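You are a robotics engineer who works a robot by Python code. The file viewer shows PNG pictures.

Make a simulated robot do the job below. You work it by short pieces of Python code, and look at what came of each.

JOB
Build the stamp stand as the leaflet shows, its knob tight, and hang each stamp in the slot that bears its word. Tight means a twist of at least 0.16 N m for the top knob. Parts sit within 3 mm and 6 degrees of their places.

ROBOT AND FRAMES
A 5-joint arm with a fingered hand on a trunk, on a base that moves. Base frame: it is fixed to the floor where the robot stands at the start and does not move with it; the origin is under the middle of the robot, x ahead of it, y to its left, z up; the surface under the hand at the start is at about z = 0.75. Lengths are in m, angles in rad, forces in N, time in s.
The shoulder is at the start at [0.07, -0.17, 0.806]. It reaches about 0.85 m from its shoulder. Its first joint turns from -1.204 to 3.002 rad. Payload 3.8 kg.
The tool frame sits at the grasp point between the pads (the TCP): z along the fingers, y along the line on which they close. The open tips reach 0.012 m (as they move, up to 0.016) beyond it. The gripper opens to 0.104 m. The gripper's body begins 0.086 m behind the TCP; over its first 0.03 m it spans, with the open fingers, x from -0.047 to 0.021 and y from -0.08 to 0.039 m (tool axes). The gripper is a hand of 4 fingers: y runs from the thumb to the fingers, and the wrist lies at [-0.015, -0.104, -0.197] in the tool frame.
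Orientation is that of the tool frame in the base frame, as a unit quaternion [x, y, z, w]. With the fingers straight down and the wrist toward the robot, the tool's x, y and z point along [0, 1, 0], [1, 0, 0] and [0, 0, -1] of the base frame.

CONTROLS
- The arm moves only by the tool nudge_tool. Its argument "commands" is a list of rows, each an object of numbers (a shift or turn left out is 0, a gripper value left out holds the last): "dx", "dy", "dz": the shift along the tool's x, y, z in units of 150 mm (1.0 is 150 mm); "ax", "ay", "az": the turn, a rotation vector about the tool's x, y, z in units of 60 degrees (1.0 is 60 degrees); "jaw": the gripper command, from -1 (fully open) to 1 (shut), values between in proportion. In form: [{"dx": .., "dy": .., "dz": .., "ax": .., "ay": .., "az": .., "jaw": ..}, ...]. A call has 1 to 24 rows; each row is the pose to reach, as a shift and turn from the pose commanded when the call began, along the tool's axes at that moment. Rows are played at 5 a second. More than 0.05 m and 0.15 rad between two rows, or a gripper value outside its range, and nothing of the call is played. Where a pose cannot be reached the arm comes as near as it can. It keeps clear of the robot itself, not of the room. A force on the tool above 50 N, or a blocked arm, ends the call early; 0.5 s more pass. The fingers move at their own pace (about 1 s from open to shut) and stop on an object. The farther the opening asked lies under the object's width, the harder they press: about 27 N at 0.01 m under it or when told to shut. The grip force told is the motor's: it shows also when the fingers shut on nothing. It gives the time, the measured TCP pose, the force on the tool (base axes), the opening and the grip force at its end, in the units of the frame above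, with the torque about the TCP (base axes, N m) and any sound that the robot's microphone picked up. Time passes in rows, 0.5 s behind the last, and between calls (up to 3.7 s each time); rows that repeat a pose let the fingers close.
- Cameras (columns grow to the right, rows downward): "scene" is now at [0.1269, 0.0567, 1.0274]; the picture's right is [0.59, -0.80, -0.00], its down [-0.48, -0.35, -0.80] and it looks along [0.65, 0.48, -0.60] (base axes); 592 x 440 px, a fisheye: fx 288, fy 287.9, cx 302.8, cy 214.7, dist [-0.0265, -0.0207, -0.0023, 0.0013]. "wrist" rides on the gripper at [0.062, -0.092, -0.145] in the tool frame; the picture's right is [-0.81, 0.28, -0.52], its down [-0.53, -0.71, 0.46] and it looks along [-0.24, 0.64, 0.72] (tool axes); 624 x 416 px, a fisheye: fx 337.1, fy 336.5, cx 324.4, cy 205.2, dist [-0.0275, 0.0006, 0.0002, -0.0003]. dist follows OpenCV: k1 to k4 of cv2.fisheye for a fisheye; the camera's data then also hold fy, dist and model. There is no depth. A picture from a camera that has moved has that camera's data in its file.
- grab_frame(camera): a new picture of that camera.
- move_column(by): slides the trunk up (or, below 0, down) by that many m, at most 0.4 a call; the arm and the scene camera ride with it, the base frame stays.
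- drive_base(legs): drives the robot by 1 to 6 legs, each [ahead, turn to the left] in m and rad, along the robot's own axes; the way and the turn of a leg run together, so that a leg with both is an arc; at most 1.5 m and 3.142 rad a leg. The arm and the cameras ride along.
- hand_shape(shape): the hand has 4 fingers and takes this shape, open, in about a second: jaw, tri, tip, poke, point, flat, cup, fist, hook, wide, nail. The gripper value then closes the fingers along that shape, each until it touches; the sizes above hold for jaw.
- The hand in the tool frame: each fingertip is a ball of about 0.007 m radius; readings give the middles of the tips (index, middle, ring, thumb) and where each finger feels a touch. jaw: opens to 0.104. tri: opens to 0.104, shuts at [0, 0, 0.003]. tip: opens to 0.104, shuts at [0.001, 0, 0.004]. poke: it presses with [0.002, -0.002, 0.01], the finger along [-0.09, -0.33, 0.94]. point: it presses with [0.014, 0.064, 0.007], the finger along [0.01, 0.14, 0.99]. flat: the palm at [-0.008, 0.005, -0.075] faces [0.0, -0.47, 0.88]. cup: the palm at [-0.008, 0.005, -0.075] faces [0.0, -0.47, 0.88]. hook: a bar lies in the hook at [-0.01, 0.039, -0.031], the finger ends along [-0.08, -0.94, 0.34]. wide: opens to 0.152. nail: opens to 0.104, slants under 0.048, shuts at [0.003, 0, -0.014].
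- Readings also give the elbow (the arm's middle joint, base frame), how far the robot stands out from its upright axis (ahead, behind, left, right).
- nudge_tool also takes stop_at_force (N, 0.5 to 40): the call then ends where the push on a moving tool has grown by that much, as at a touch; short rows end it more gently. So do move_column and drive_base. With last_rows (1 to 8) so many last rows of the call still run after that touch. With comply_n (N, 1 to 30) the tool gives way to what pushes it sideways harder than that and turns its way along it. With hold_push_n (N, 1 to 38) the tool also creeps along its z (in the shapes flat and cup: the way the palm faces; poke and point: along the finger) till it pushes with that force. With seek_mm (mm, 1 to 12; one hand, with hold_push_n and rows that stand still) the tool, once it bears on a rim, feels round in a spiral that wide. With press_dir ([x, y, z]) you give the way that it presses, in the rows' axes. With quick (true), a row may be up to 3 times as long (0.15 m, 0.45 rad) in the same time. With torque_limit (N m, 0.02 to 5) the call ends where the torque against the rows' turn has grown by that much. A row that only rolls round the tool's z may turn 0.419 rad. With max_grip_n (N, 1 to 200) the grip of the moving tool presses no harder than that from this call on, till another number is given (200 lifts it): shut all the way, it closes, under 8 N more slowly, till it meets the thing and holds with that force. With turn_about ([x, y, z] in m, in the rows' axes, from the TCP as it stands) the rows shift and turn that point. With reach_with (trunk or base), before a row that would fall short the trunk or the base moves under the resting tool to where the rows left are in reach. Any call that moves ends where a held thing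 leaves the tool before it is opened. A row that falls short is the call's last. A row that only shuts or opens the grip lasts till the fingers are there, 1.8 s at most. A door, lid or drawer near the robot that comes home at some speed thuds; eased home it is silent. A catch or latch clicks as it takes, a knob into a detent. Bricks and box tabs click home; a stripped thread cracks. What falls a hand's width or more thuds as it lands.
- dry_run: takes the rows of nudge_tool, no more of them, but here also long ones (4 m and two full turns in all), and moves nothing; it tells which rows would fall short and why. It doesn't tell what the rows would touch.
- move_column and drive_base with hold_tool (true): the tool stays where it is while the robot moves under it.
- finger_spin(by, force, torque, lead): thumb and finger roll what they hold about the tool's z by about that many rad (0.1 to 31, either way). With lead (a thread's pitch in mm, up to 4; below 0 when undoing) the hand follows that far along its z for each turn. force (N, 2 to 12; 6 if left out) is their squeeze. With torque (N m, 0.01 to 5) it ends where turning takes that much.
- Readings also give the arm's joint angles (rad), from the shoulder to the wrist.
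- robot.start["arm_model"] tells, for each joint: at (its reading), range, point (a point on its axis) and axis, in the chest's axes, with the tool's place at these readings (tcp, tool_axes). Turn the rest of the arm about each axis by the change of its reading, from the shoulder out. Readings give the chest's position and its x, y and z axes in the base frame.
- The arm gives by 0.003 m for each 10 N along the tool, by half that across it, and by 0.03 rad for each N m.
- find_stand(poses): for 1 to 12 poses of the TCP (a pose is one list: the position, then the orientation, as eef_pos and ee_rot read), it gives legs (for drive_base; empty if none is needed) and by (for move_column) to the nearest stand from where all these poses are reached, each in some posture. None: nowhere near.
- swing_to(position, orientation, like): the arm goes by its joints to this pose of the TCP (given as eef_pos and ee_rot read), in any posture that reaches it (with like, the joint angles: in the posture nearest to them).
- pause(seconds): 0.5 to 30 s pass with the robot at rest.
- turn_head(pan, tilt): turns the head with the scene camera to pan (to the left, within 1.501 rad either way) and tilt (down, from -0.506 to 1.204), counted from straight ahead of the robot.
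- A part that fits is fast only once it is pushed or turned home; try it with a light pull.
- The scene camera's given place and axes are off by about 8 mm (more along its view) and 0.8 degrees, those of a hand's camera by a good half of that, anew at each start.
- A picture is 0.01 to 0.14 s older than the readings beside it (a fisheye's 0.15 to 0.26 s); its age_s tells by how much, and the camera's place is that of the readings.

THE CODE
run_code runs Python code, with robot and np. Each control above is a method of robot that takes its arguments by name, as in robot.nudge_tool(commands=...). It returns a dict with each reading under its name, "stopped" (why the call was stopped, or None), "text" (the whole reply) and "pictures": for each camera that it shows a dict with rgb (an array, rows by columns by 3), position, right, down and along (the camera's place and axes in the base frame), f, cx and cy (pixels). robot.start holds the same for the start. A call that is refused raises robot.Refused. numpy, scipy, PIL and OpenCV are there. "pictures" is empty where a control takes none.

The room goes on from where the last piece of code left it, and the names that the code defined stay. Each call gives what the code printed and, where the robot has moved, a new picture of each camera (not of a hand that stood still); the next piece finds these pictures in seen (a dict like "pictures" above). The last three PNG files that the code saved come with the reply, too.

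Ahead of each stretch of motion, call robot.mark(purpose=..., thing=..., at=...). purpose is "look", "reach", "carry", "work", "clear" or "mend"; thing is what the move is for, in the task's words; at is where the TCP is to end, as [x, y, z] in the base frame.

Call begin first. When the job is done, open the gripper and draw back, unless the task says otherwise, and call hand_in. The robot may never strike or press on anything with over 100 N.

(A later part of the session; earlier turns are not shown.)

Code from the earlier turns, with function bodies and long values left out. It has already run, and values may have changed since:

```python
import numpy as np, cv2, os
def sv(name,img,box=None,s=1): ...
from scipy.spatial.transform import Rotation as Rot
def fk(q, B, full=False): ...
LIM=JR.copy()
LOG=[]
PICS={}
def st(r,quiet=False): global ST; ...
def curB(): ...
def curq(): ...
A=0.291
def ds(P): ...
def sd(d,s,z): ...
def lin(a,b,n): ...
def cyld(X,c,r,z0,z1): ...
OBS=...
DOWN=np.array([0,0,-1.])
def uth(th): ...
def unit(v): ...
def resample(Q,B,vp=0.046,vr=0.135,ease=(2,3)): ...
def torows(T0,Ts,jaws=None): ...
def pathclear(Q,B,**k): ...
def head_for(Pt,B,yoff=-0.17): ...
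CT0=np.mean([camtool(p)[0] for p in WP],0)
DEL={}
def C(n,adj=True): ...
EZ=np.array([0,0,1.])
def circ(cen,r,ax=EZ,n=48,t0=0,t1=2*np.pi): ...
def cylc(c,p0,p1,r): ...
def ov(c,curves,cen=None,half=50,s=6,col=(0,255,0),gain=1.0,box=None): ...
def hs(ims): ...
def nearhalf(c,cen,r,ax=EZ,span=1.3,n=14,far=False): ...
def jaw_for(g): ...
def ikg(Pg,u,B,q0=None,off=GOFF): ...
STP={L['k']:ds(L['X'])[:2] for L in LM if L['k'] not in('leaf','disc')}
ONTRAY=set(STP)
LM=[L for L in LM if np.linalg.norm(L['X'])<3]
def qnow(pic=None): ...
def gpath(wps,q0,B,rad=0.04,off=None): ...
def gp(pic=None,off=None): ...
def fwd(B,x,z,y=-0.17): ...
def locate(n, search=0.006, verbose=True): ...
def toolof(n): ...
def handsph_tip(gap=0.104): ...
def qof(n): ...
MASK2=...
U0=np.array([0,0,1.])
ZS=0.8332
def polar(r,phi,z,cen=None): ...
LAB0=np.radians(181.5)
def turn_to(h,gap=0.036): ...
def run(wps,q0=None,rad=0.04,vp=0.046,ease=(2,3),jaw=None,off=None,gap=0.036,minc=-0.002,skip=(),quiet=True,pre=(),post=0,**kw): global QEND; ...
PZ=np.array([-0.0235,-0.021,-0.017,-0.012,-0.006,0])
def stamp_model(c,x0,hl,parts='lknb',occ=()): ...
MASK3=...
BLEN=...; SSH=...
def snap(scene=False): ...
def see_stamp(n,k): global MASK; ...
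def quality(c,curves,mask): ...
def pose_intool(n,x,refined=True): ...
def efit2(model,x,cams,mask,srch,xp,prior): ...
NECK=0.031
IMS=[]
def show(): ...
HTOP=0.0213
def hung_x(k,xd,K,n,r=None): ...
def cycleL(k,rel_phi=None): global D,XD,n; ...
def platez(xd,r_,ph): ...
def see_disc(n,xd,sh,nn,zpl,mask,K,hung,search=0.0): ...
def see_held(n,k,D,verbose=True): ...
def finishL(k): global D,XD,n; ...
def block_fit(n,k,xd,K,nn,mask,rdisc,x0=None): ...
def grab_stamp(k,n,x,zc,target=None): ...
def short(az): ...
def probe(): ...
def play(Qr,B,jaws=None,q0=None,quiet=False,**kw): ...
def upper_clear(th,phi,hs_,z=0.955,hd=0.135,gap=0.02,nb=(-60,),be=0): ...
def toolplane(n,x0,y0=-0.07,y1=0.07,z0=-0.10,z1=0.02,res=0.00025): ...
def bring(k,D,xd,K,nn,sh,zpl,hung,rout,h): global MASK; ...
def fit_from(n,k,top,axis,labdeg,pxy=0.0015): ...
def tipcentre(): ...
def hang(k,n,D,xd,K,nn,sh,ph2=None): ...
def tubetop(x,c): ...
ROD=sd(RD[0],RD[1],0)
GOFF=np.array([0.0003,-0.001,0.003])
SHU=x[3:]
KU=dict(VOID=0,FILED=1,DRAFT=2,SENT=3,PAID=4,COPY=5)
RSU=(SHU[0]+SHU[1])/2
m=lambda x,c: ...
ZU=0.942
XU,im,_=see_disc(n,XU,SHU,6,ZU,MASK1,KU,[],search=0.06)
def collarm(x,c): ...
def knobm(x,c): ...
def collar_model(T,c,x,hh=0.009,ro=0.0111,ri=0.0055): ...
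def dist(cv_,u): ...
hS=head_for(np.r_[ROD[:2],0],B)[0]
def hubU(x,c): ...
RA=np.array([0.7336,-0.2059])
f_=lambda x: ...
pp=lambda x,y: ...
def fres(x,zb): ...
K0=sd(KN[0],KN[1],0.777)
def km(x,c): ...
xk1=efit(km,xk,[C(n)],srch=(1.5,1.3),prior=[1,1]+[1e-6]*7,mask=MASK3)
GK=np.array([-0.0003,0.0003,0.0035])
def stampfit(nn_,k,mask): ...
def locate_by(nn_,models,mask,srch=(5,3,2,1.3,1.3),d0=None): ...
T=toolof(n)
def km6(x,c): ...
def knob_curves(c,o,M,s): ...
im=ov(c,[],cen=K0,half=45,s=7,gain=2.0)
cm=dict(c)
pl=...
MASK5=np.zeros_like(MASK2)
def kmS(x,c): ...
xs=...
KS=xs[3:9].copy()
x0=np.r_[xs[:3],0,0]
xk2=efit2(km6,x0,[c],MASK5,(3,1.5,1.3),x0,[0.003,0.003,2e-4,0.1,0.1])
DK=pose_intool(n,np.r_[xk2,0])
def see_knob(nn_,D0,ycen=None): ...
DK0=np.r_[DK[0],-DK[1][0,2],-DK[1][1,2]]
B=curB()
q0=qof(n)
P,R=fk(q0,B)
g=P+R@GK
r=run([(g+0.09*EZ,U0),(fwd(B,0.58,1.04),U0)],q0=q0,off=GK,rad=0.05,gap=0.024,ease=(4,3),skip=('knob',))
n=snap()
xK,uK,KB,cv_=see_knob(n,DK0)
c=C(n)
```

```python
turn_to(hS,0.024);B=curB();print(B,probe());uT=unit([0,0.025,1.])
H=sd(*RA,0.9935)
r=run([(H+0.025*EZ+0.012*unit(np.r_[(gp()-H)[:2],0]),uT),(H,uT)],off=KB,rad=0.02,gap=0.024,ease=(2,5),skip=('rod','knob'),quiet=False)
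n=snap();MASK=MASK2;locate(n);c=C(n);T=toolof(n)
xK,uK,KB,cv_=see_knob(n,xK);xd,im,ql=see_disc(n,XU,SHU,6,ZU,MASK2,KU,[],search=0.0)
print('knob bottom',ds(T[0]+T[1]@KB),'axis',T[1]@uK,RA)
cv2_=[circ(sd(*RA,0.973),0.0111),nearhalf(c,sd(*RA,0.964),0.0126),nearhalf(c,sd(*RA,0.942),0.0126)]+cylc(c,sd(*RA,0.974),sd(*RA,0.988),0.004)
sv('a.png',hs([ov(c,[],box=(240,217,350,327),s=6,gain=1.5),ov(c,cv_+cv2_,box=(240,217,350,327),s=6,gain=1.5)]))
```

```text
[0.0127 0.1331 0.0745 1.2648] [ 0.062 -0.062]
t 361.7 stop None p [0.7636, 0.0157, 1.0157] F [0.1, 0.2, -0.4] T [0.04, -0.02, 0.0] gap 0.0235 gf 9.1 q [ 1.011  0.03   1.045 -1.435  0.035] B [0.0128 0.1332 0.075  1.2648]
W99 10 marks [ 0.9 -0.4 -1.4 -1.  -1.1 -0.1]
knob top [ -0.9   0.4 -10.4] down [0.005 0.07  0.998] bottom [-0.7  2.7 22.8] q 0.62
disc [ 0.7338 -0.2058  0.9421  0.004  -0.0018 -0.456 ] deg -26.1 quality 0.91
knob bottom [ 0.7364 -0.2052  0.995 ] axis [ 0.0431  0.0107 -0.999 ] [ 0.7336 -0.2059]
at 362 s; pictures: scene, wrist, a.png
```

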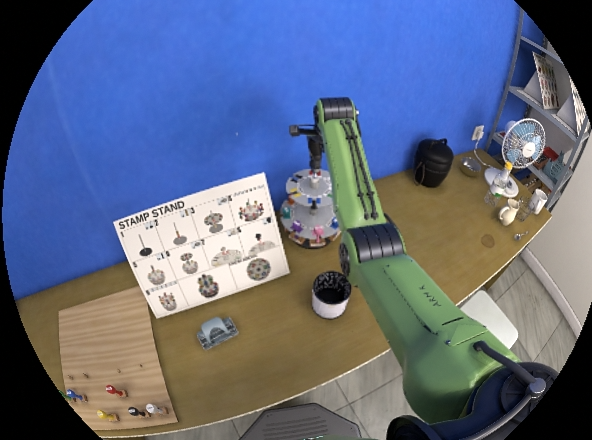

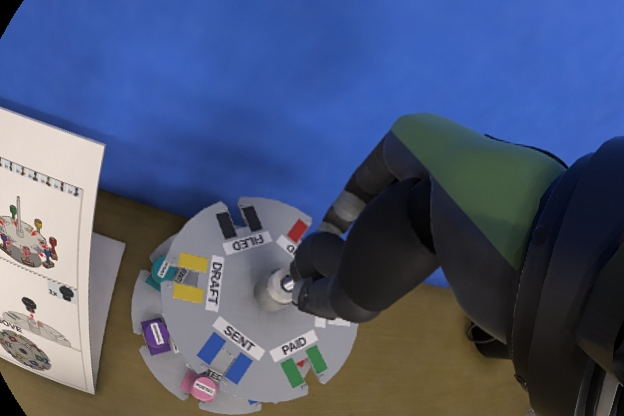

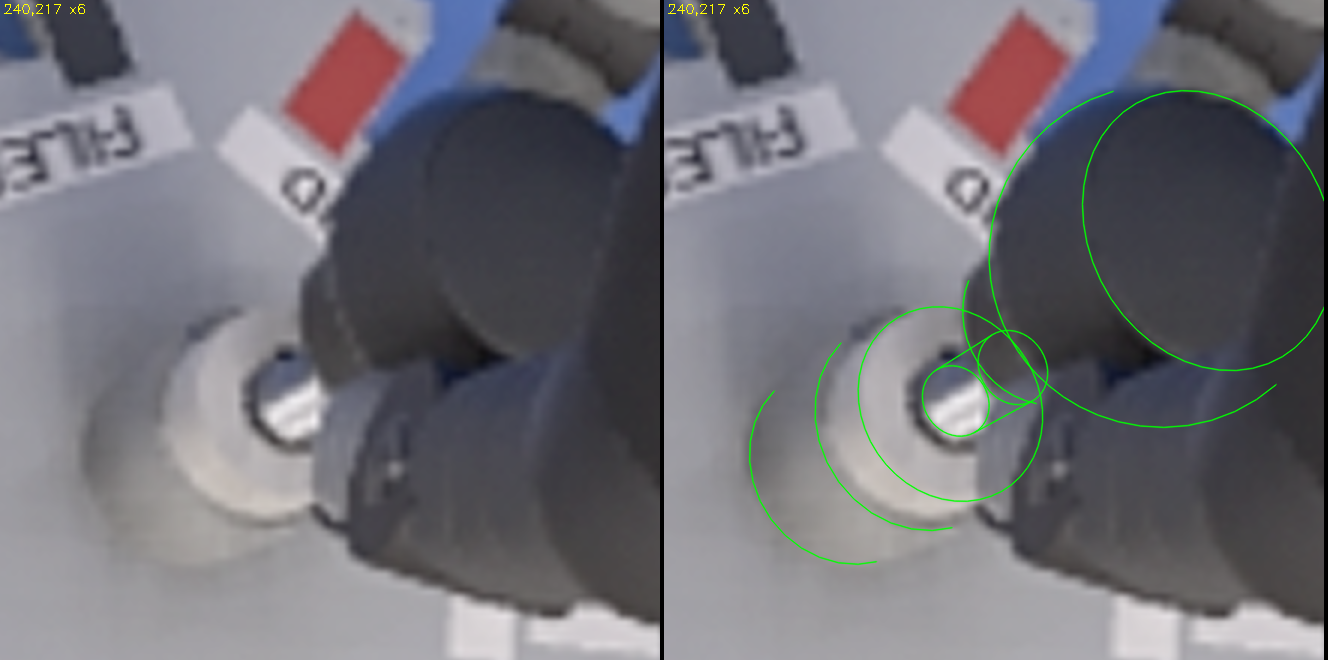

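```python
q0=qof(n);B=curB();P,R=fk(q0,B);g=ds(P+R@KB);tg=g[:2]+np.array([-0.0025,-0.0006]);uT=unit([0,0.035,1.])
Qr=np.array([ikg(sd(*tg,z),uT,B,q0,KB) for z in(0.994,0.9925,0.990,0.9875,0.985,0.982,0.979,0.976)])
r=play(Qr,B,q0=q0,stop_at_force=3);print(r['touch']);print([l for l in r['text'].split('\n') if 'sound' in l or 'heard' in l])
def look_knob():
    global n,c,T,xK,uK,KB,MASK
    n=snap();MASK=MASK2;locate(n);c=C(n);T=toolof(n)
    xK,uK,KB,cv_=see_knob(n,xK);xd,im,ql=see_disc(n,XU,SHU,6,ZU,MASK2,KU,[],search=0.0)
    print('knob bottom',ds(T[0]+T[1]@KB),'axis',T[1]@uK,RA)
    cv2_=[circ(sd(*RA,0.973),0.0111),nearhalf(c,sd(*RA,0.964),0.0126),nearhalf(c,sd(*RA,0.942),0.0126)]+cylc(c,sd(*RA,0.974),sd(*RA,0.988),0.004)
    sv('a.png',hs([ov(c,[],box=(250,217,350,317),s=7,gain=1.5),ov(c,cv_+cv2_,box=(250,217,350,317),s=7,gain=1.5)]))
look_knob()
```

```text
t 363.9 stop stopped in row 8: the force on the tool changed by as much as was asked; the commanded pose now lies on the row's line, as far along as the tool got p [0.7595, 0.0133, 1.0033] F [-1.4, 0.5, 0.9] T [0.03, 0.04, -0.04] gap 0.0235 gf 9.1 q [ 0.991  0.031  1.04  -1.422  0.023] B [0.0123 0.1332 0.075  1.2647]
stopped in row 8: the force on the tool changed by as much as was asked; the commanded pose now lies on the row's line, as far along as the tool got
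[[0.0013, 0.0139, 0.0008], None, None, [0.0001, -0.0156, 0.0023]]
[]
W100 9 marks [ 0.3 -1.3 -0.3 -0.2 -0.4  0.1]
knob top [ -0.6   0.4 -10.9] down [0.002 0.04  0.999] bottom [-0.5  1.8 22.3] q 0.63
disc [ 0.7335 -0.206   0.9423  0.0036 -0.0008 -0.4567] deg -26.2 quality 0.92
knob bottom [ 0.7327 -0.2054  0.9815] axis [ 0.0043 -0.0013 -1.    ] [ 0.7336 -0.2059]
at 364 s; pictures: scene, wrist, a.png
```

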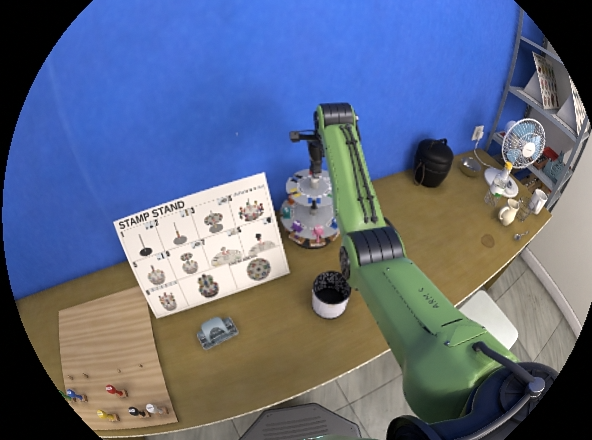

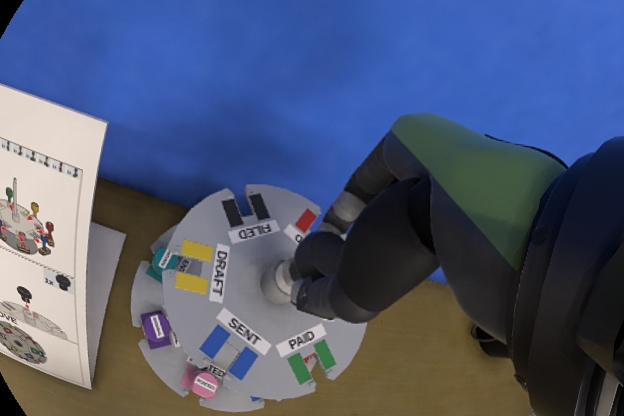

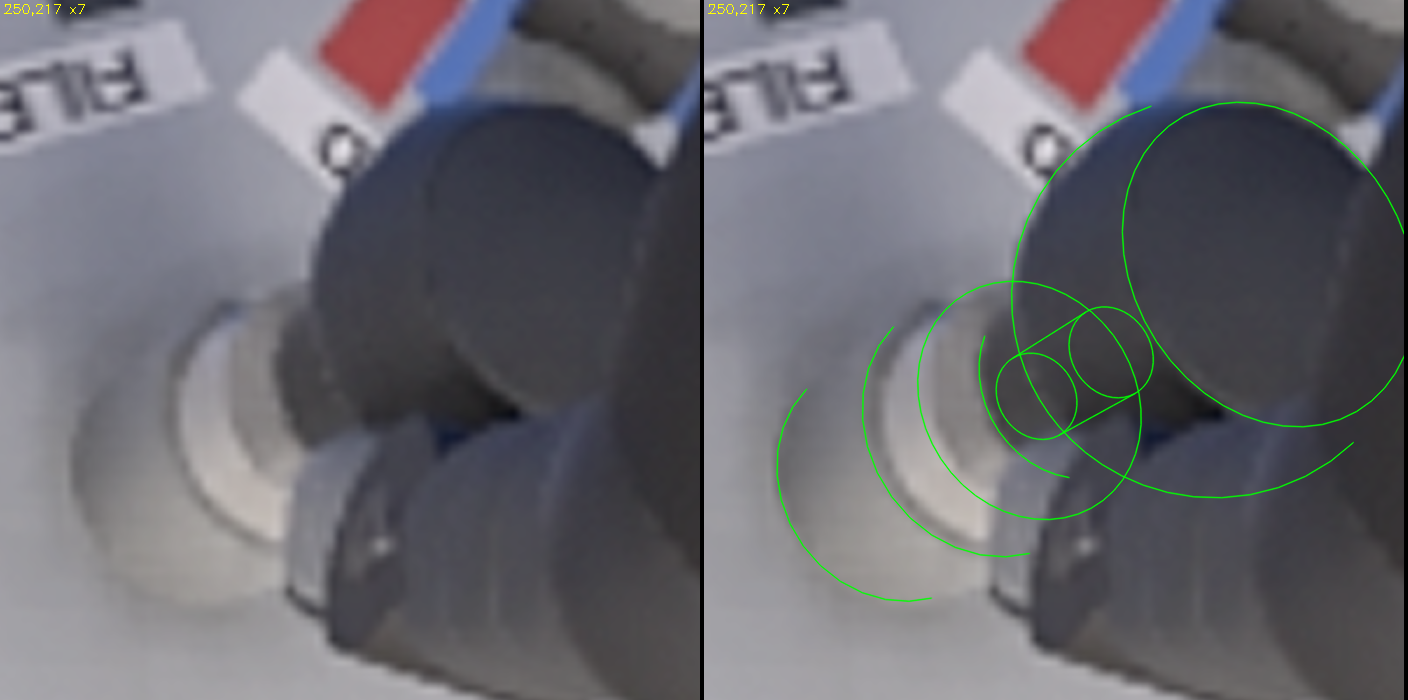

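```python
robot.mark(purpose='work',thing='knob',at=[float(ROD[0]),float(ROD[1]),0.997])
r=st(robot.finger_spin(by=12.0,force=7,torque=0.2,lead=1.25));print(r['text'])
look_knob()
```

```text
t 397.9 stop None p [0.7603, 0.0136, 1.0012] F [0.1, -0.7, 0.1] T [0.04, 0.0, 0.02] gap 0.0296 gf 0.0 q [ 0.988  0.031  1.04  -1.415  0.023] B [0.0127 0.1332 0.0752 1.2648]
clock: 397.9
eef_pos: [0.7603, 0.0136, 1.0012]
ee_rot: [0.697, 0.717, -0.014, -0.01]
ft_force: [0.1, -0.7, 0.1]
wrist_torque: [0.04, 0.0, 0.02]
finger_gap: 0.0296
finger_force: 0.0
shape: tip
fingertips: [[0.0068, 0.0194, 0.0044], [-0.0082, -0.0031, -0.0524], [-0.0254, -0.0062, -0.0591], [-0.0078, -0.0235, 0.0032]]
joint angles: [0.988, 0.031, 0.0, 1.04, 0.0, -1.415, 0.023]
elbow: [0.3973, -0.0154, 1.1038]
trunk travel left (down, up): [-0.718, 0.222]
robot x, y, heading: [0.0117, 0.1333, 0.076]
stands out: [0.783, 0.272, 0.309, 0.309]
chest position: [0.0127, 0.1332, 1.2648]
chest axes: [[0.9972, 0.0751, -0.0001], [-0.0751, 0.9972, 0.0002], [0.0001, -0.0002, 1.0]]
head pan, tilt: [-0.199, 0.799]
fingers rolled: 12.008
strokes: 17
W101 9 marks [-0.1 -0.9  0.1  0.1 -0.2  0.2]
knob top [-0.8  0.3 -9.6] down [0.004 0.037 0.999] bottom [-0.7  1.5 23.6] q 0.75
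disc [ 0.7335 -0.206   0.9424  0.0048  0.     -0.4571] deg -26.2 quality 0.93
knob bottom [ 0.7331 -0.2056  0.978 ] axis [ 0.0025 -0.0009 -1.    ] [ 0.7336 -0.2059]
at 398 s; pictures: scene, wrist, a.png
```

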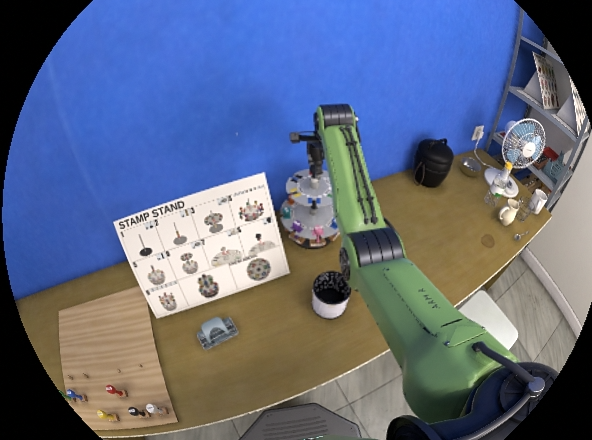

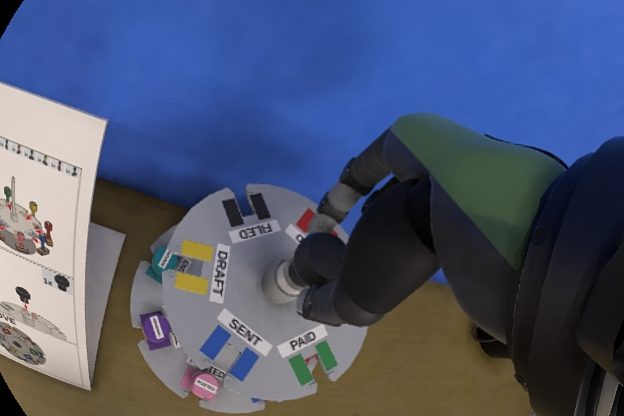

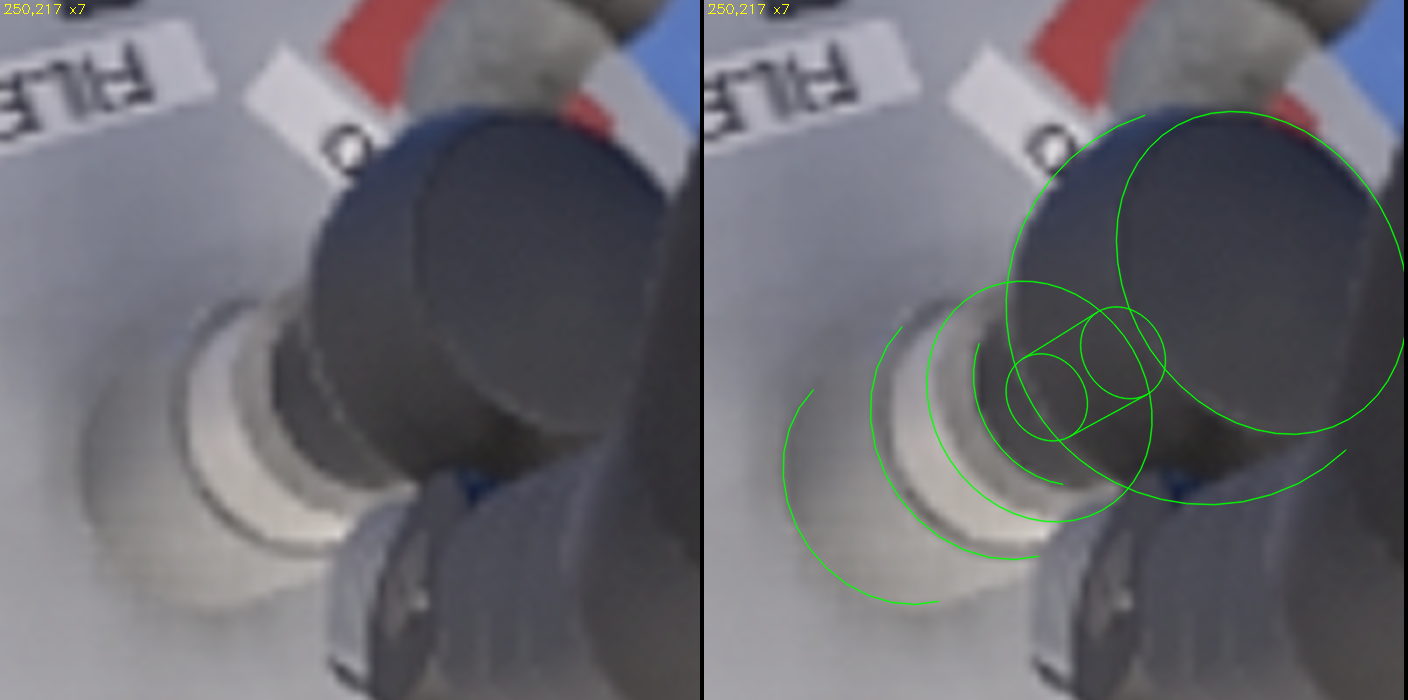

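```python
r=st(robot.finger_spin(by=21.0,force=8,torque=0.22,lead=1.25));print('\n'.join(l for l in r['text'].split('\n')[-6:]))
look_knob()
```

```text
t 432.5 stop the wrist has no room to roll p [0.7591, 0.0112, 0.9982] F [-1.6, -0.1, -0.2] T [-0.02, 0.03, 0.0] gap 0.0237 gf 9.1 q [ 0.979  0.033  1.049 -1.417  0.023] B [0.0131 0.1331 0.075  1.2647]
chest position: [0.0131, 0.1331, 1.2647]
chest axes: [[0.9972, 0.0749, -0.0003], [-0.0749, 0.9972, 0.0002], [0.0003, -0.0002, 1.0]]
head pan, tilt: [-0.199, 0.799]
fingers rolled: 8.971
strokes: 13
stopped: the wrist has no room to roll
W102 9 marks [-0.5 -1.2 -0.1 -0.1 -1.   0.9]
knob top [  0.8   0.7 -12.3] down [0.    0.04  0.999] bottom [ 0.8  2.  20.9] q 0.69
disc [ 0.7337 -0.206   0.9424  0.0032 -0.0015 -0.4562] deg -26.1 quality 0.92
knob bottom [ 0.7323 -0.205   0.9776] axis [ 0.0058 -0.0036 -1.    ] [ 0.7336 -0.2059]
at 433 s; pictures: scene, wrist, a.png
```

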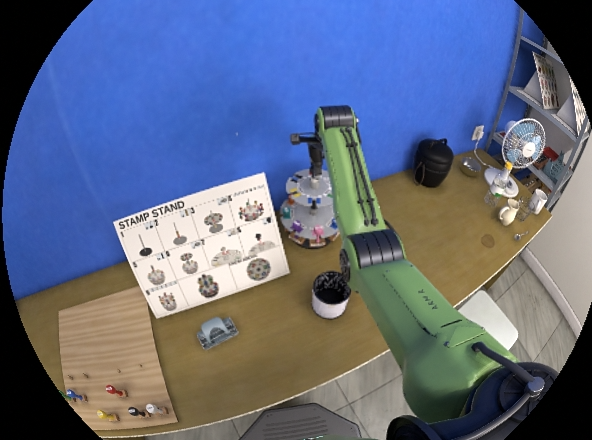

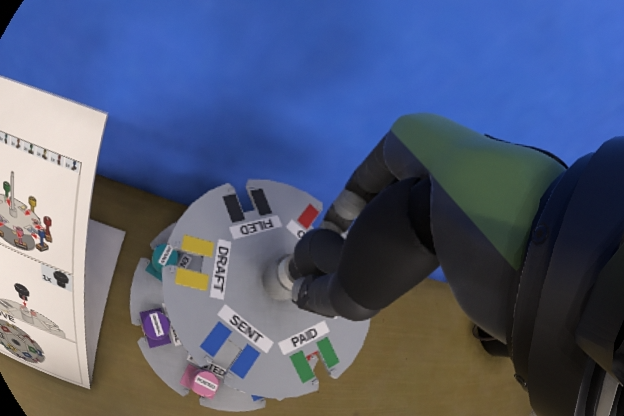

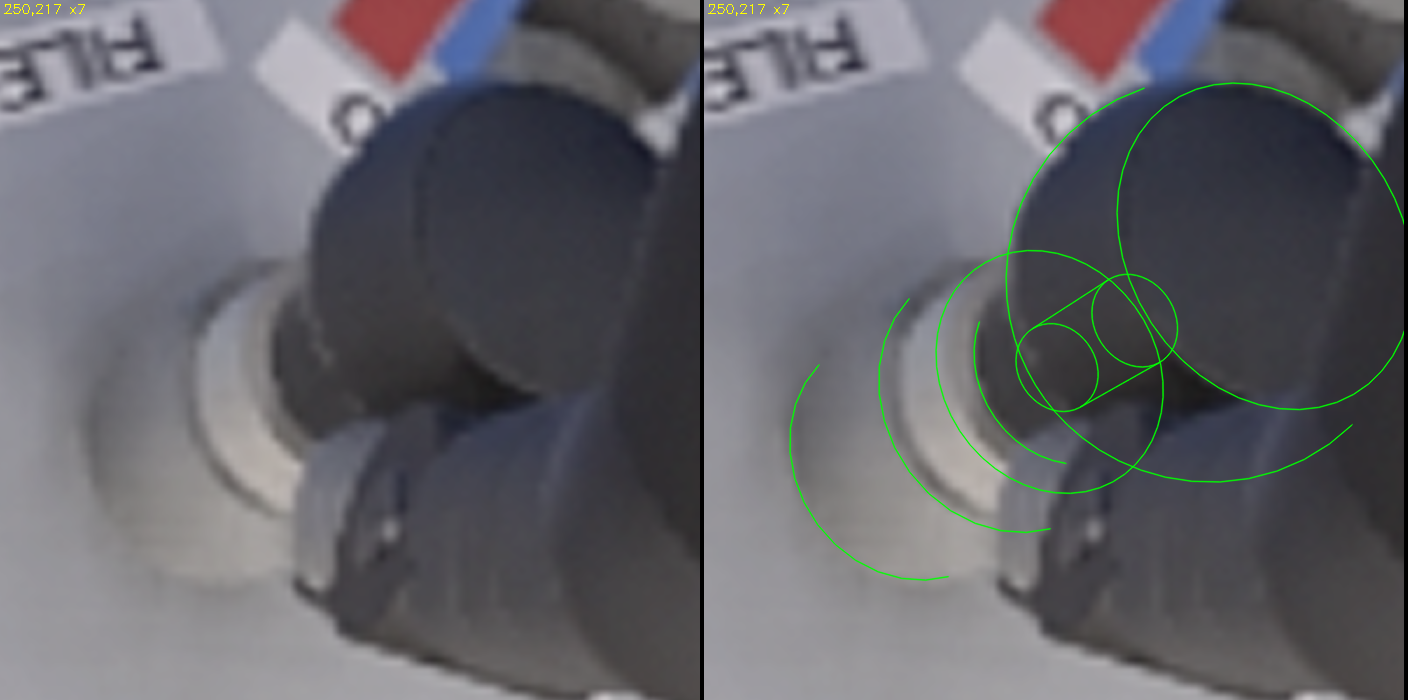

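```python
B=curB();q0=qof(n);P,R=fk(q0,B);print(ST['touch'],ST['fingertips'],R.T@DOWN)
ft=np.array(ST['fingertips']);PV=(ft[0]+ft[3])/2;PV[2]=0.003;G=P+R@PV;u0=R.T@DOWN;pa=unit(ft[0]-ft[3]);print('pivot',PV,'pinch axis',pa)
def pyaw(q): v=fk(q,B)[1]@pa;return np.degrees(np.arctan2(v[1],v[0])),np.degrees(v[2])
for th in(-30,-20,-10,0,10,20,30):
    u=Rot.from_rotvec(-pa*np.radians(th)).apply(u0)
    try:
        q=ikg(G,u,B,q0,PV);print(th,u.round(2),q.round(2),np.round(pyaw(q),1),pathclear([q],B,gap=0.024,skip=('rod','knob')))
    except AssertionError as e:print(th,'no',e)
print(LIM)
print([ (l['clock'],l['wrist_torque']) for l in LOG[-14:]])
```

```text
[[0.0001, 0.015, 0.0], None, None, [-0.0006, -0.0145, 0.0012]] [[0.001, 0.0181, 0.0037], [-0.0081, -0.0033, -0.0584], [-0.025, -0.0039, -0.0659], [-0.0006, -0.0196, 0.003]] [0.0041 0.0347 0.9994]
pivot [ 0.0002 -0.0007  0.003 ] pinch axis [0.0424 0.9989 0.0185]
-30 [0.5  0.02 0.86] [ 0.84 -0.02  1.27 -1.31 -0.79] [41.3 -3.1] {'leaf': 0.069, 'discU': 0.045}
-20 [0.35 0.02 0.94] [ 0.92 -0.    1.15 -1.36 -0.56] [31.6 -3.1] {'discU': 0.045}
-10 [0.18 0.03 0.98] [ 0.97  0.01  1.06 -1.39 -0.29] [18.9 -3.1] {'discU': 0.045}
0 [0.   0.03 1.  ] [ 0.98  0.03  1.04 -1.41  0.02] [ 4.1 -3.1] {'discU': 0.045}
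10 [-0.17  0.04  0.98] [ 0.95  0.05  1.1  -1.42  0.34] [-10.9  -3.1] {'discU': 0.045}
20 [-0.34  0.05  0.94] [ 0.88  0.06  1.21 -1.41  0.63] [-24.   -3.1] {'discU': 0.044}
30 [-0.49  0.06  0.87] [ 0.79  0.07  1.32 -1.36  0.88] [-34.   -3.1] {'discU': 0.044}
[[-1.1219  2.9371]
 [-0.3714  2.5356]
 [ 0.0649  2.4833]
 [-1.9771  1.9771]
 [-2.972   2.972 ]]
[(338.2, [0.01, -0.02, 0.0]), (339.5, [0.0, -0.02, 0.02]), (341.8, [0.0, -0.02, 0.01]), (345.7, [0.0, 0.0, -0.01]), (349.1, [-0.02, 0.01, 0.01]), (351.0, [0.02, 0.0, 0.01]), (352.1, [-0.03, -0.02, 0.01]), (354.0, [-0.02, 0.01, 0.02]), (356.3, [0.0, -0.04, 0.02]), (359.8, [0.01, -0.01, -0.02]), (361.7, [0.04, -0.02, 0.0]), (363.9, [0.03, 0.04, -0.04]), (397.9, [0.04, 0.0, 0.02]), (432.5, [-0.02, 0.03, 0.0])]
at 433 s; pictures: none, as the robot has not moved
```

```python
def twistq(ths): return np.array([ikg(G,Rot.from_rotvec(-pa*np.radians(th)).apply(u0),B,q0,PV) for th in ths])
Qr=twistq([0,0,0]+list(np.arange(1,10)*1.5))
rows=torows(fk(q0,B),[fk(q,B) for q in Qr],[1.0]*len(Qr));dr=robot.dry_run(commands=rows)['text'];print(dr)
assert 'would fall short' not in dr
qa=curq()
r=play(Qr,B,[1.0]*len(Qr),q0=q0,max_grip_n=22,torque_limit=0.19);print(r['touch'],r['fingertips'],'yaw',pyaw(qa),pyaw(curq()));print(r['text'].split('\n')[-3:])
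```

```text
every row is in reach
fingertips at the last pose, as now bent (base frame): [[0.776, 0.008, 0.995], [0.751, -0.008, 1.054], [0.744, -0.025, 1.058], [0.74, 0.019, 0.997]]
t 435.2 stop stopped in row 10: the torque grew by the amount asked; the commanded pose is now the measured one p [0.7593, 0.0135, 0.9974] F [0.4, -1.9, -0.4] T [-0.02, 0.07, 0.14] gap 0.02 gf 22.1 q [ 0.951  0.04   1.091 -1.424  0.284] B [0.0143 0.134  0.0743 1.2659]
stopped in row 10: the torque grew by the amount asked; the commanded pose is now the measured one
[[0.0011, 0.0149, -0.001], None, None, [-0.0034, -0.0139, -0.0008]] [[0.0014, 0.0167, 0.0034], [-0.0081, -0.0033, -0.0584], [-0.025, -0.0039, -0.0659], [-0.0039, -0.0182, 0.002]] yaw (np.float64(4.057885114659911), np.float64(-3.0361992274509286)) (np.float64(-8.019211149499323), np.float64(-3.0367546688649245))
['chest axes: [[0.9972, 0.0742, -0.0006], [-0.0742, 0.9972, 0.0008], [0.0007, -0.0007, 1.0]]', 'head pan, tilt: [-0.199, 0.799]', 'stopped in row 10: the torque grew by the amount asked; the commanded pose is now the measured one']
at 435 s; pictures: scene, wrist
```

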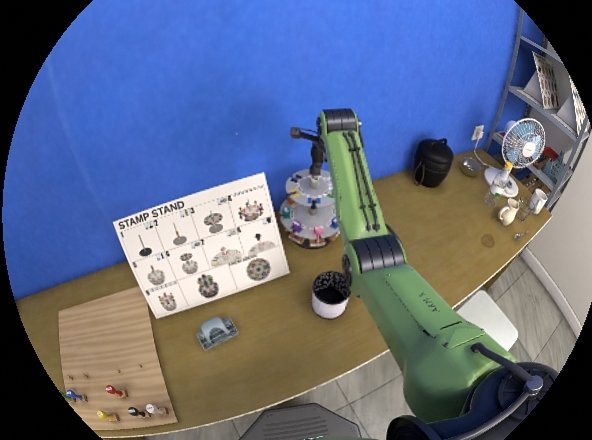

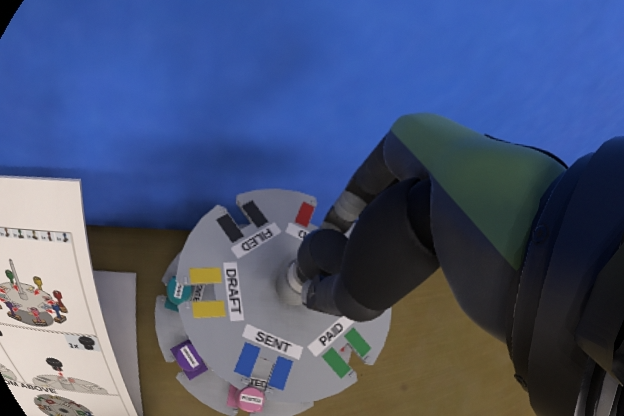

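```python
n=snap();MASK=MASK2;locate(n);xd,im,ql=see_disc(n,XU,SHU,6,ZU,MASK2,KU,[],search=0.1)
B=curB();q0=qnow();P,R=fk(q0,B);G=P+R@PV;u0=R.T@DOWN
Qr=twistq([1,2,3,3.5,3.5,3.5])
qa=curq();r=play(Qr,B,q0=q0,torque_limit=0.17);print(r['touch'],r['fingertips'],'yaw',pyaw(qa),pyaw(curq()));print(r['text'].split('\n')[-2:])
```

```text
W103 10 marks [-1.1 -0.7  0.5 -0.2 -0.5  3.1]
disc [ 0.7341 -0.2059  0.9422  0.0011 -0.0028 -0.4549] deg -26.1 quality 0.93
t 437.1 stop None p [0.7588, 0.0137, 0.9966] F [-2.4, -6.3, 0.9] T [-0.01, 0.08, 0.3] gap 0.0208 gf 21.9 q [ 0.934  0.047  1.117 -1.426  0.391] B [0.0134 0.1325 0.0749 1.2653]
[[0.0029, 0.0148, -0.0007], None, None, [-0.0017, -0.0135, -0.001]] [[0.0037, 0.016, 0.0041], [-0.0081, -0.0033, -0.0584], [-0.025, -0.0039, -0.0659], [-0.0028, -0.0175, 0.0022]] yaw (np.float64(-8.059207272000156), np.float64(-3.0367546688649245)) (np.float64(-13.1471748730046), np.float64(-3.245222971479965))
['chest axes: [[0.9972, 0.0748, -0.0001], [-0.0748, 0.9972, 0.0013], [0.0001, -0.0013, 1.0]]', 'head pan, tilt: [-0.199, 0.799]']
at 437 s; pictures: scene, wrist
```

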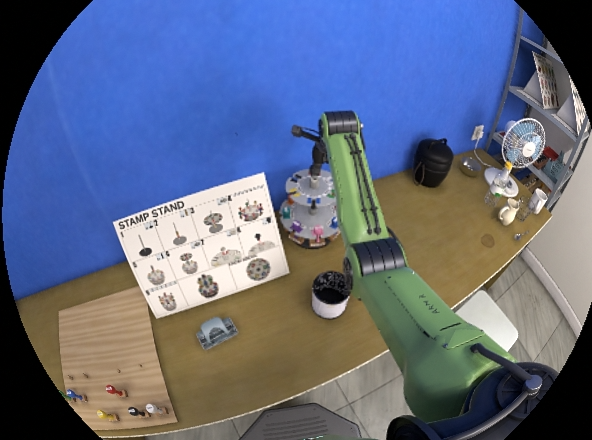

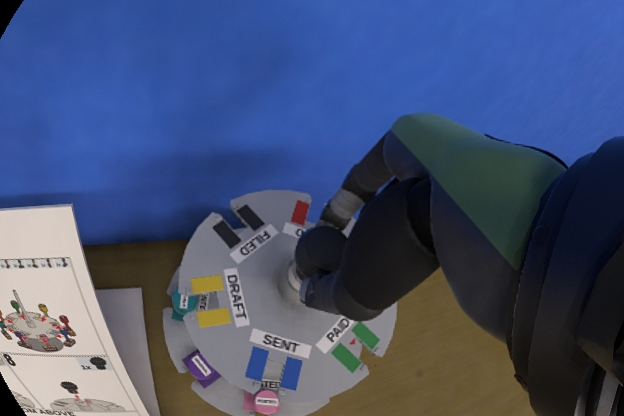

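```python
print([k for k in ST.keys() if k not in LOG[-8].keys()], 'sound' in ST['text'], [l.get('sound') for l in LOG[-6:]])
B=curB();q0=qnow();P,R=fk(q0,B);g=P+R@GOFF;u0=R.T@DOWN
ZC2=1.03;UL=uth(-20);CP=fwd(B,0.56,ZC2)
robot.mark(purpose='clear',thing='knob',at=[float(v) for v in CP])
r=run([(g+0.04*EZ,unit(u0+U0)),(g+0.055*EZ+0.35*np.r_[(CP-g)[:2],0],U0),(CP,UL)],q0=q0,rad=0.025,pre=[jaw_for(0.05)],skip=('rod','knob','discU'),gap=0.05,quiet=False)
n=snap(True);MASK=MASK3;locate(n);c=C(n)
xd,im,ql=see_disc(n,XU,SHU,6,ZU,MASK3,KU,[],search=0.1)
x0=np.r_[RA,1.008,0,0];xk3=efit2(km6,x0,[c],MASK3,(3,1.5,1.3),x0,[0.0007,0.0007,0.003,0.03,0.03]);print('knob',xk3,'bottom',xk3[2]-KS[5])
cv_=km6(xk3,c)+[circ(sd(*RA,0.9735),0.0111),nearhalf(c,sd(*RA,0.964),0.0111),nearhalf(c,sd(*RA,0.942),0.0126)]
sv('a.png',hs([ov(c,[],cen=sd(*RA,0.98),half=40,s=8,gain=1.3),ov(c,cv_,cen=sd(*RA,0.98),half=40,s=8,gain=1.3)]))
```

```text
['mean force', 'pictures'] False [None, None, None, None, None, None]
t 441.5 stop None p [0.5871, 0.0105, 1.0333] F [-0.5, -0.1, 0.5] T [0.02, -0.01, 0.01] gap 0.0499 gf 0.0 q [ 0.56  -0.021  2.054 -1.888 -0.559] B [0.0147 0.1338 0.075  1.2656]
W104 25 marks [-1.4  1.8 -0.  -0.5 -0.1 -1.3]
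disc [ 0.7337 -0.2053  0.9418 -0.0005  0.002  -0.4713] deg -27.0 quality 0.82
knob [ 0.7336 -0.2059  1.008   0.      0.    ] bottom 0.9747259713783231
at 442 s; pictures: scene, wrist, a.png
```

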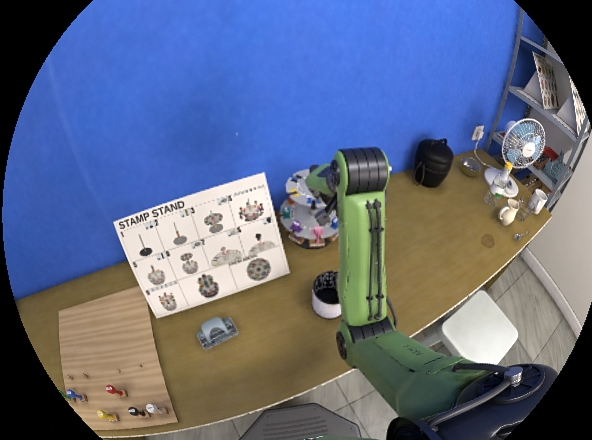

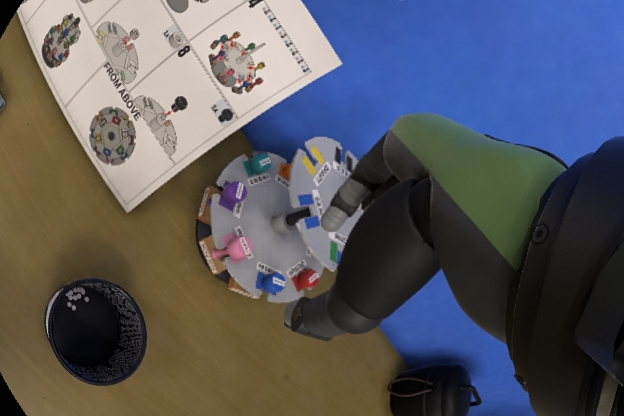

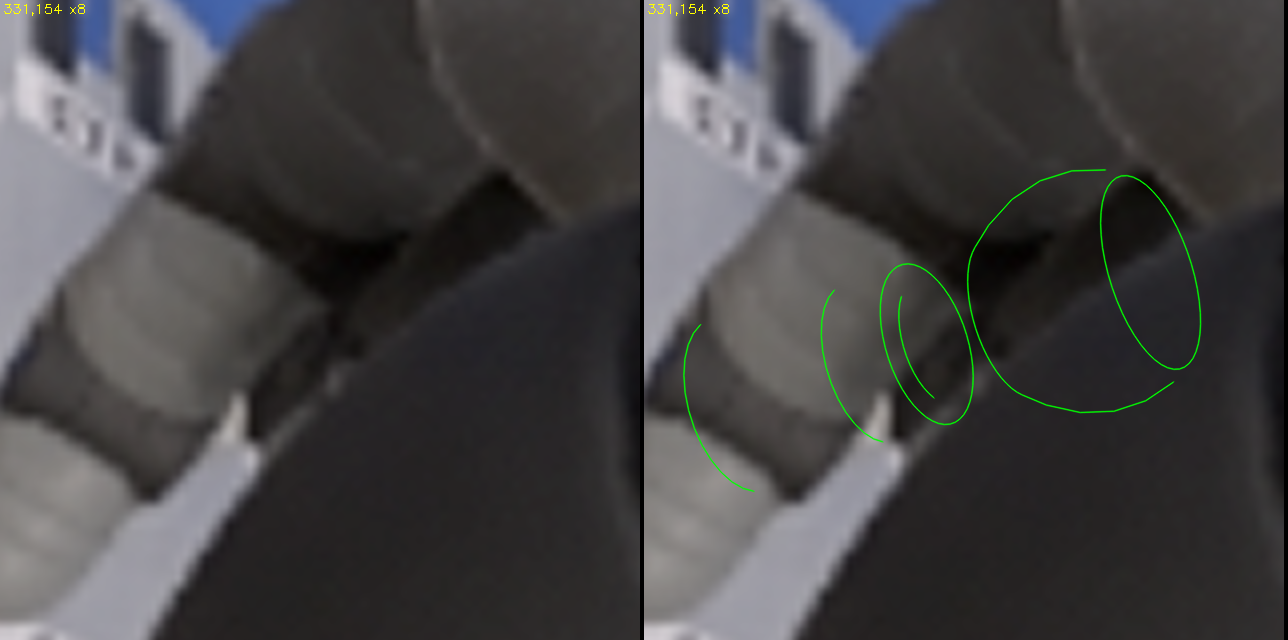

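```python
print(SSH,HTOP,NECK)
XU=np.r_[0.7337,-0.2057,0.9421,0.001,0,-0.464]
for hs_f,nm in((handsph_tip,'tip'),):
  for th in(-10,-15,-20,-25):
    for z,gap in((0.977,0.018),(0.957,0.036)):
        print(nm,th,z,[upper_clear(th,ph,hs_f,z=z,hd=0.135,gap=gap) for ph in(165,155,140,125,110,100,90)])
```

```text
[0.0064 0.0098 0.0115 0.0117 0.0119 0.0102 0.0044 0.0602 0.0098 0.0093 0.0033 0.0071] 0.0213 0.031
tip -10 0.977 ['  6he', ' 13he', ' 13he', ' 17he', ' 19he', ' 20he', ' 23he']
tip -10 0.957 ['  2he', '  0he', '  0he', '  6he', ' 13he', ' 15he', ' 18he']
tip -15 0.977 [' 13he', ' 15he', ' 18he', ' 22he', ' 24he', ' 26he', ' 27le']
tip -15 0.957 ['  1he', '  1he', '  6he', ' 11nb', ' 17nb', ' 21he', ' 24le']
tip -20 0.977 [' 17he', ' 18he', ' 23he', ' 26he', ' 27le', ' 20le', ' 18le']
tip -20 0.957 ['  3he', '  6he', '  9nb', ' 13nb', ' 20nb', ' 17le', ' 16le']
tip -25 0.977 [' 20he', ' 23he', ' 27nb', ' 28nb', ' 24le', ' 16le', ' 11le']
tip -25 0.957 ['  7he', '  8nb', ' 10nb', ' 16nb', ' 18le', ' 11le', '  9le']
at 442 s; pictures: none, as the robot has not moved
```

```python
UL=uth(-16);print(PZ);ZGU=ZS-0.0085;ZC2=1.0;QL=np.array([0.3,0,1.8,-1.4,-0.45])
def pin_yaw(q,B): v=fk(q,B)[1][:,1];return np.arctan2(v[1],v[0])-A
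def yaw_place(h,ph):
    b=curB().copy();b[2]=h;q=ikg(polar(RSU,ph,0.955),UL,b,np.array([0.8,0,1.3,-1.4,-0.45]),GK);return pin_yaw(q,b),q,b
for h in(0.05,0.135,0.2,0.28):
    y,q,b=yaw_place(h,np.radians(95));print('place',h,np.degrees(y).round(1),q.round(2),pathclear([q],b,gap=0.036,skip=('rod','knob')))
yp=yaw_place(0.135,np.radians(95))[0]
for k in('SENT','PAID','COPY','VOID','FILED','DRAFT'):
    P_=sd(*STP[k],ZGU);h0=head_for(P_,curB())[0];o=[]
    for dh in(-0.15,0,0.15,0.3):
        b=curB().copy();b[2]=h0+dh
        try:q=ikg(P_,UL,b,QL,GK);o.append((dh,round(float(np.degrees(LAB0+yp-pin_yaw(q,b))),1),round(float(q[1]),2)))
        except AssertionError:o.append((dh,None))
    print(k,round(h0,2),o)
```

```text
[-0.0235 -0.021  -0.017  -0.012  -0.006   0.    ]
place 0.05 16.0 [ 0.83 -0.11  1.16 -1.31 -0.56] {'leaf': 0.022, 'discU': 0.005}
place 0.135 12.6 [ 0.79 -0.02  1.26 -1.35 -0.46] {'leaf': 0.024, 'discU': 0.005}
place 0.2 9.7 [ 0.76  0.06  1.32 -1.39 -0.38] {'leaf': 0.025, 'discU': 0.005}
place 0.28 5.7 [ 0.71  0.15  1.39 -1.43 -0.26] {'leaf': 0.025, 'discU': 0.005}
SENT 1.59 [(-0.15, 94.1, -0.16), (0, 99.4, -0.0), (0.15, 105.3, 0.17), (0.3, 112.5, 0.35)]
PAID 1.61 [(-0.15, 93.0, -0.15), (0, 98.0, -0.0), (0.15, 103.8, 0.16), (0.3, 111.0, 0.34)]
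COPY 1.53 [(-0.15, 101.9, -0.22), (0, 102.5, -0.01), (0.15, 100.9, 0.23), (0.3, 93.2, 0.57)]
VOID 1.48 [(-0.15, 100.9, -0.19), (0, 105.5, -0.01), (0.15, 109.7, 0.19), (0.3, 114.1, 0.42)]
FILED 1.58 [(-0.15, 97.2, -0.21), (0, 99.6, -0.01), (0.15, 100.5, 0.22), (0.3, 98.6, 0.49)]
DRAFT 1.65 [(-0.15, 91.0, -0.19), (0, 95.6, -0.01), (0.15, 99.9, 0.19), (0.3, 104.3, 0.41)]
at 442 s; pictures: none, as the robot has not moved
```

```python
OBS['knob']=lambda X:cyld(X,RA,0.0158,0.974,1.009)
GAPU=0.038
def headU(k,dh=-0.04): return head_for(sd(*STP[k],ZGU),curB())[0]+dh
def reachU(k,dh=-0.04):
    global MASK
    G=sd(*STP[k],ZGU);robot.mark(purpose='reach',thing='stamp '+k,at=[float(v) for v in G])
    turn_to(headU(k,dh),0.04);g=gp(off=GK);mid=G+0.085*EZ+0.2*np.r_[(g-G)[:2],0]
    r=run([(mid,UL),(G+0.032*EZ,UL)],rad=0.05,off=GK,gap=GAPU,ease=(2,4),jaw=lambda m:[jaw_for(GAPU)]*m);assert not r['stopped']
    n=snap();x,im1=see_stamp(n,k);IMS[:]=[im1];c=C(n);ql=quality(c,stamp_model(c,x,BLEN[k])(x,c),MASK3)
    assert ql>0.6 and np.abs(x[:2]-STP[k]).max()<0.005,'stamp not where expected'
    return n,x
n,x=reachU('SENT');print(ST['clock'],ST['finger_gap'],DEL.get(n));show()
n_=snap(True);cs=PICS['S'+n_[1:]];sv('b.png',ov(cs,[],cen=sd(*RA,0.93),half=55,s=8))
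```

```text
SENT on tray [0.3825 0.6706 3.1262] moved [0.  0.3] quality 0.69
447.4 0.0384 [ 0.0013  0.0013 -0.     -0.0003  0.0003 -0.0001]
at 447 s; pictures: scene, wrist, a.png, b.png
```

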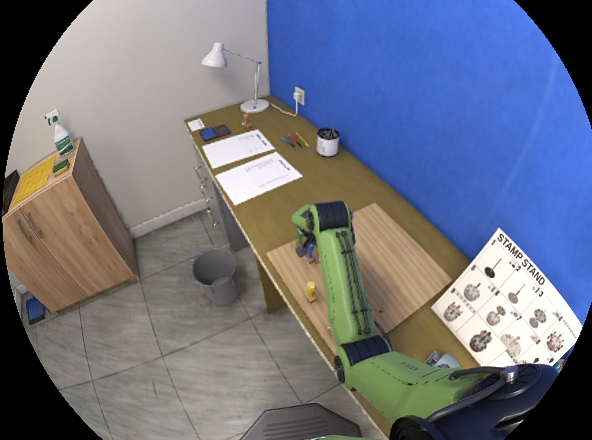

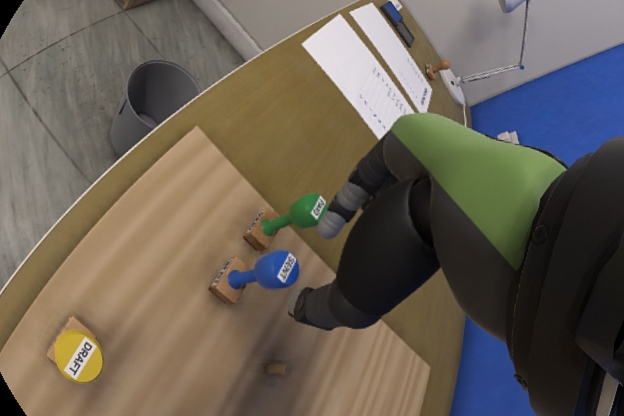

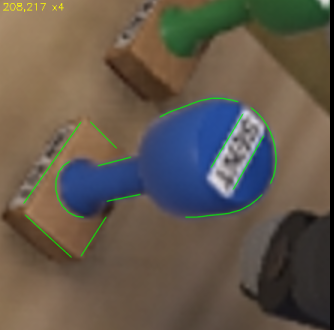

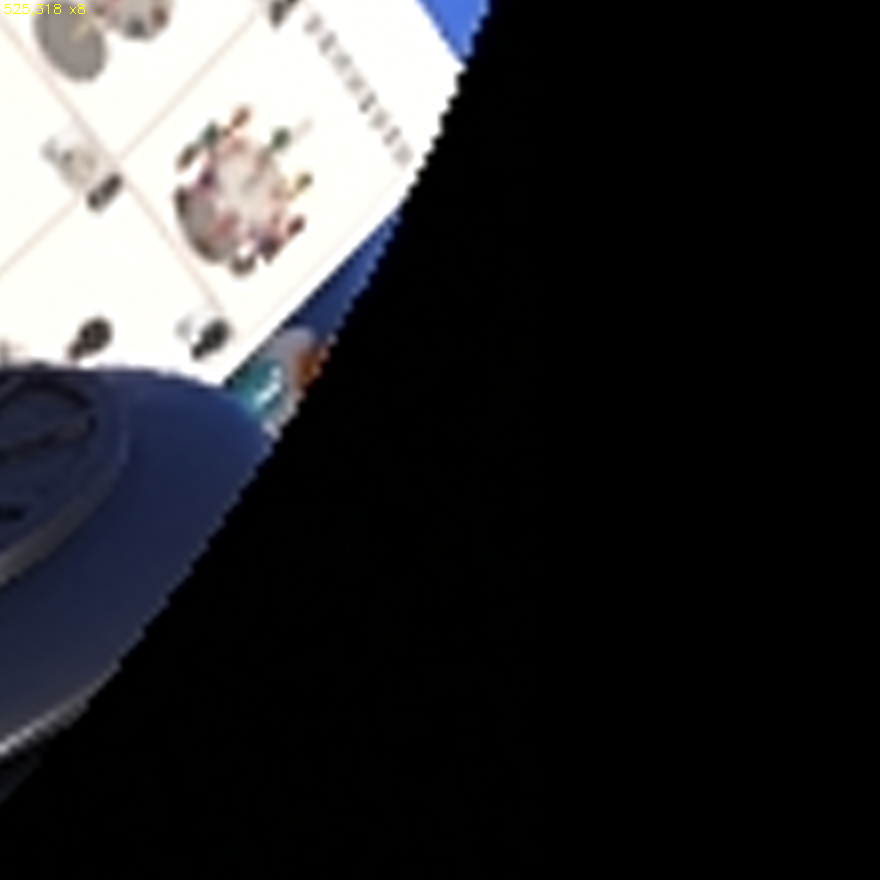

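```python
def downU(k,n,x):
    B=curB();q0=qof(n);G=sd(x[0],x[1],ZGU);ONTRAY.discard(k)
    for L in LM:
        if L['k']==k:L['gone']=True
    Q=gpath([(G+0.016*EZ,UL),(G,UL)],q0,B,rad=0.005,off=GK);Q1=resample(Q,B,vp=0.012,ease=(1,2))
    r=play(Q1,B,q0=q0,quiet=True);assert not r['stopped']
    n=snap();x2,im=see_stamp(n,k);IMS.append(im);D=pose_intool(n,x2);pc=D[0]-0.0085*D[1][:,2];e=pc-GK
    vr=unit(pc-CT0);e2=e-0.5*vr*((e@UL)/(vr@UL));print('pinch point off',(e*1e3).round(1),'->',(e2*1e3).round(1),'axis',D[1][:,2].round(3));return n,D,e2
n,D,e=downU('SENT',n,x);print(DEL.get(n));c=C(n);T=toolof(n);ft=np.array(ST['fingertips'])[[0,3]];print(ft)
pc=D[0]-0.0085*D[1][:,2]
cv_=[circ(T[0]+T[1]@p_,0.007,T[0]+T[1]@p_-c['position']) for p_ in ft]+[(T[0]+T[1]@pc)[None],lin(T[0]+T[1]@ft[0],T[0]+T[1]@ft[1],10)]
sv('a.png',hs([cv2.resize(IMS[-1],None,fx=1.5,fy=1.5),ov(c,cv_,box=(245,205,365,325),s=6,gain=1.3)]))
```

```text
SENT on tray [0.3808 0.67   3.175 ] moved [-1.6 -0.3] quality 0.67
pinch point off [-0.9 -0.6  0.1] -> [-0.9 -0.5  0.2] axis [-0.273 -0.002 -0.962]
None
[[-0.0005  0.0265  0.0044]
 [-0.0006 -0.027   0.0031]]
at 449 s; pictures: scene, wrist, a.png
```

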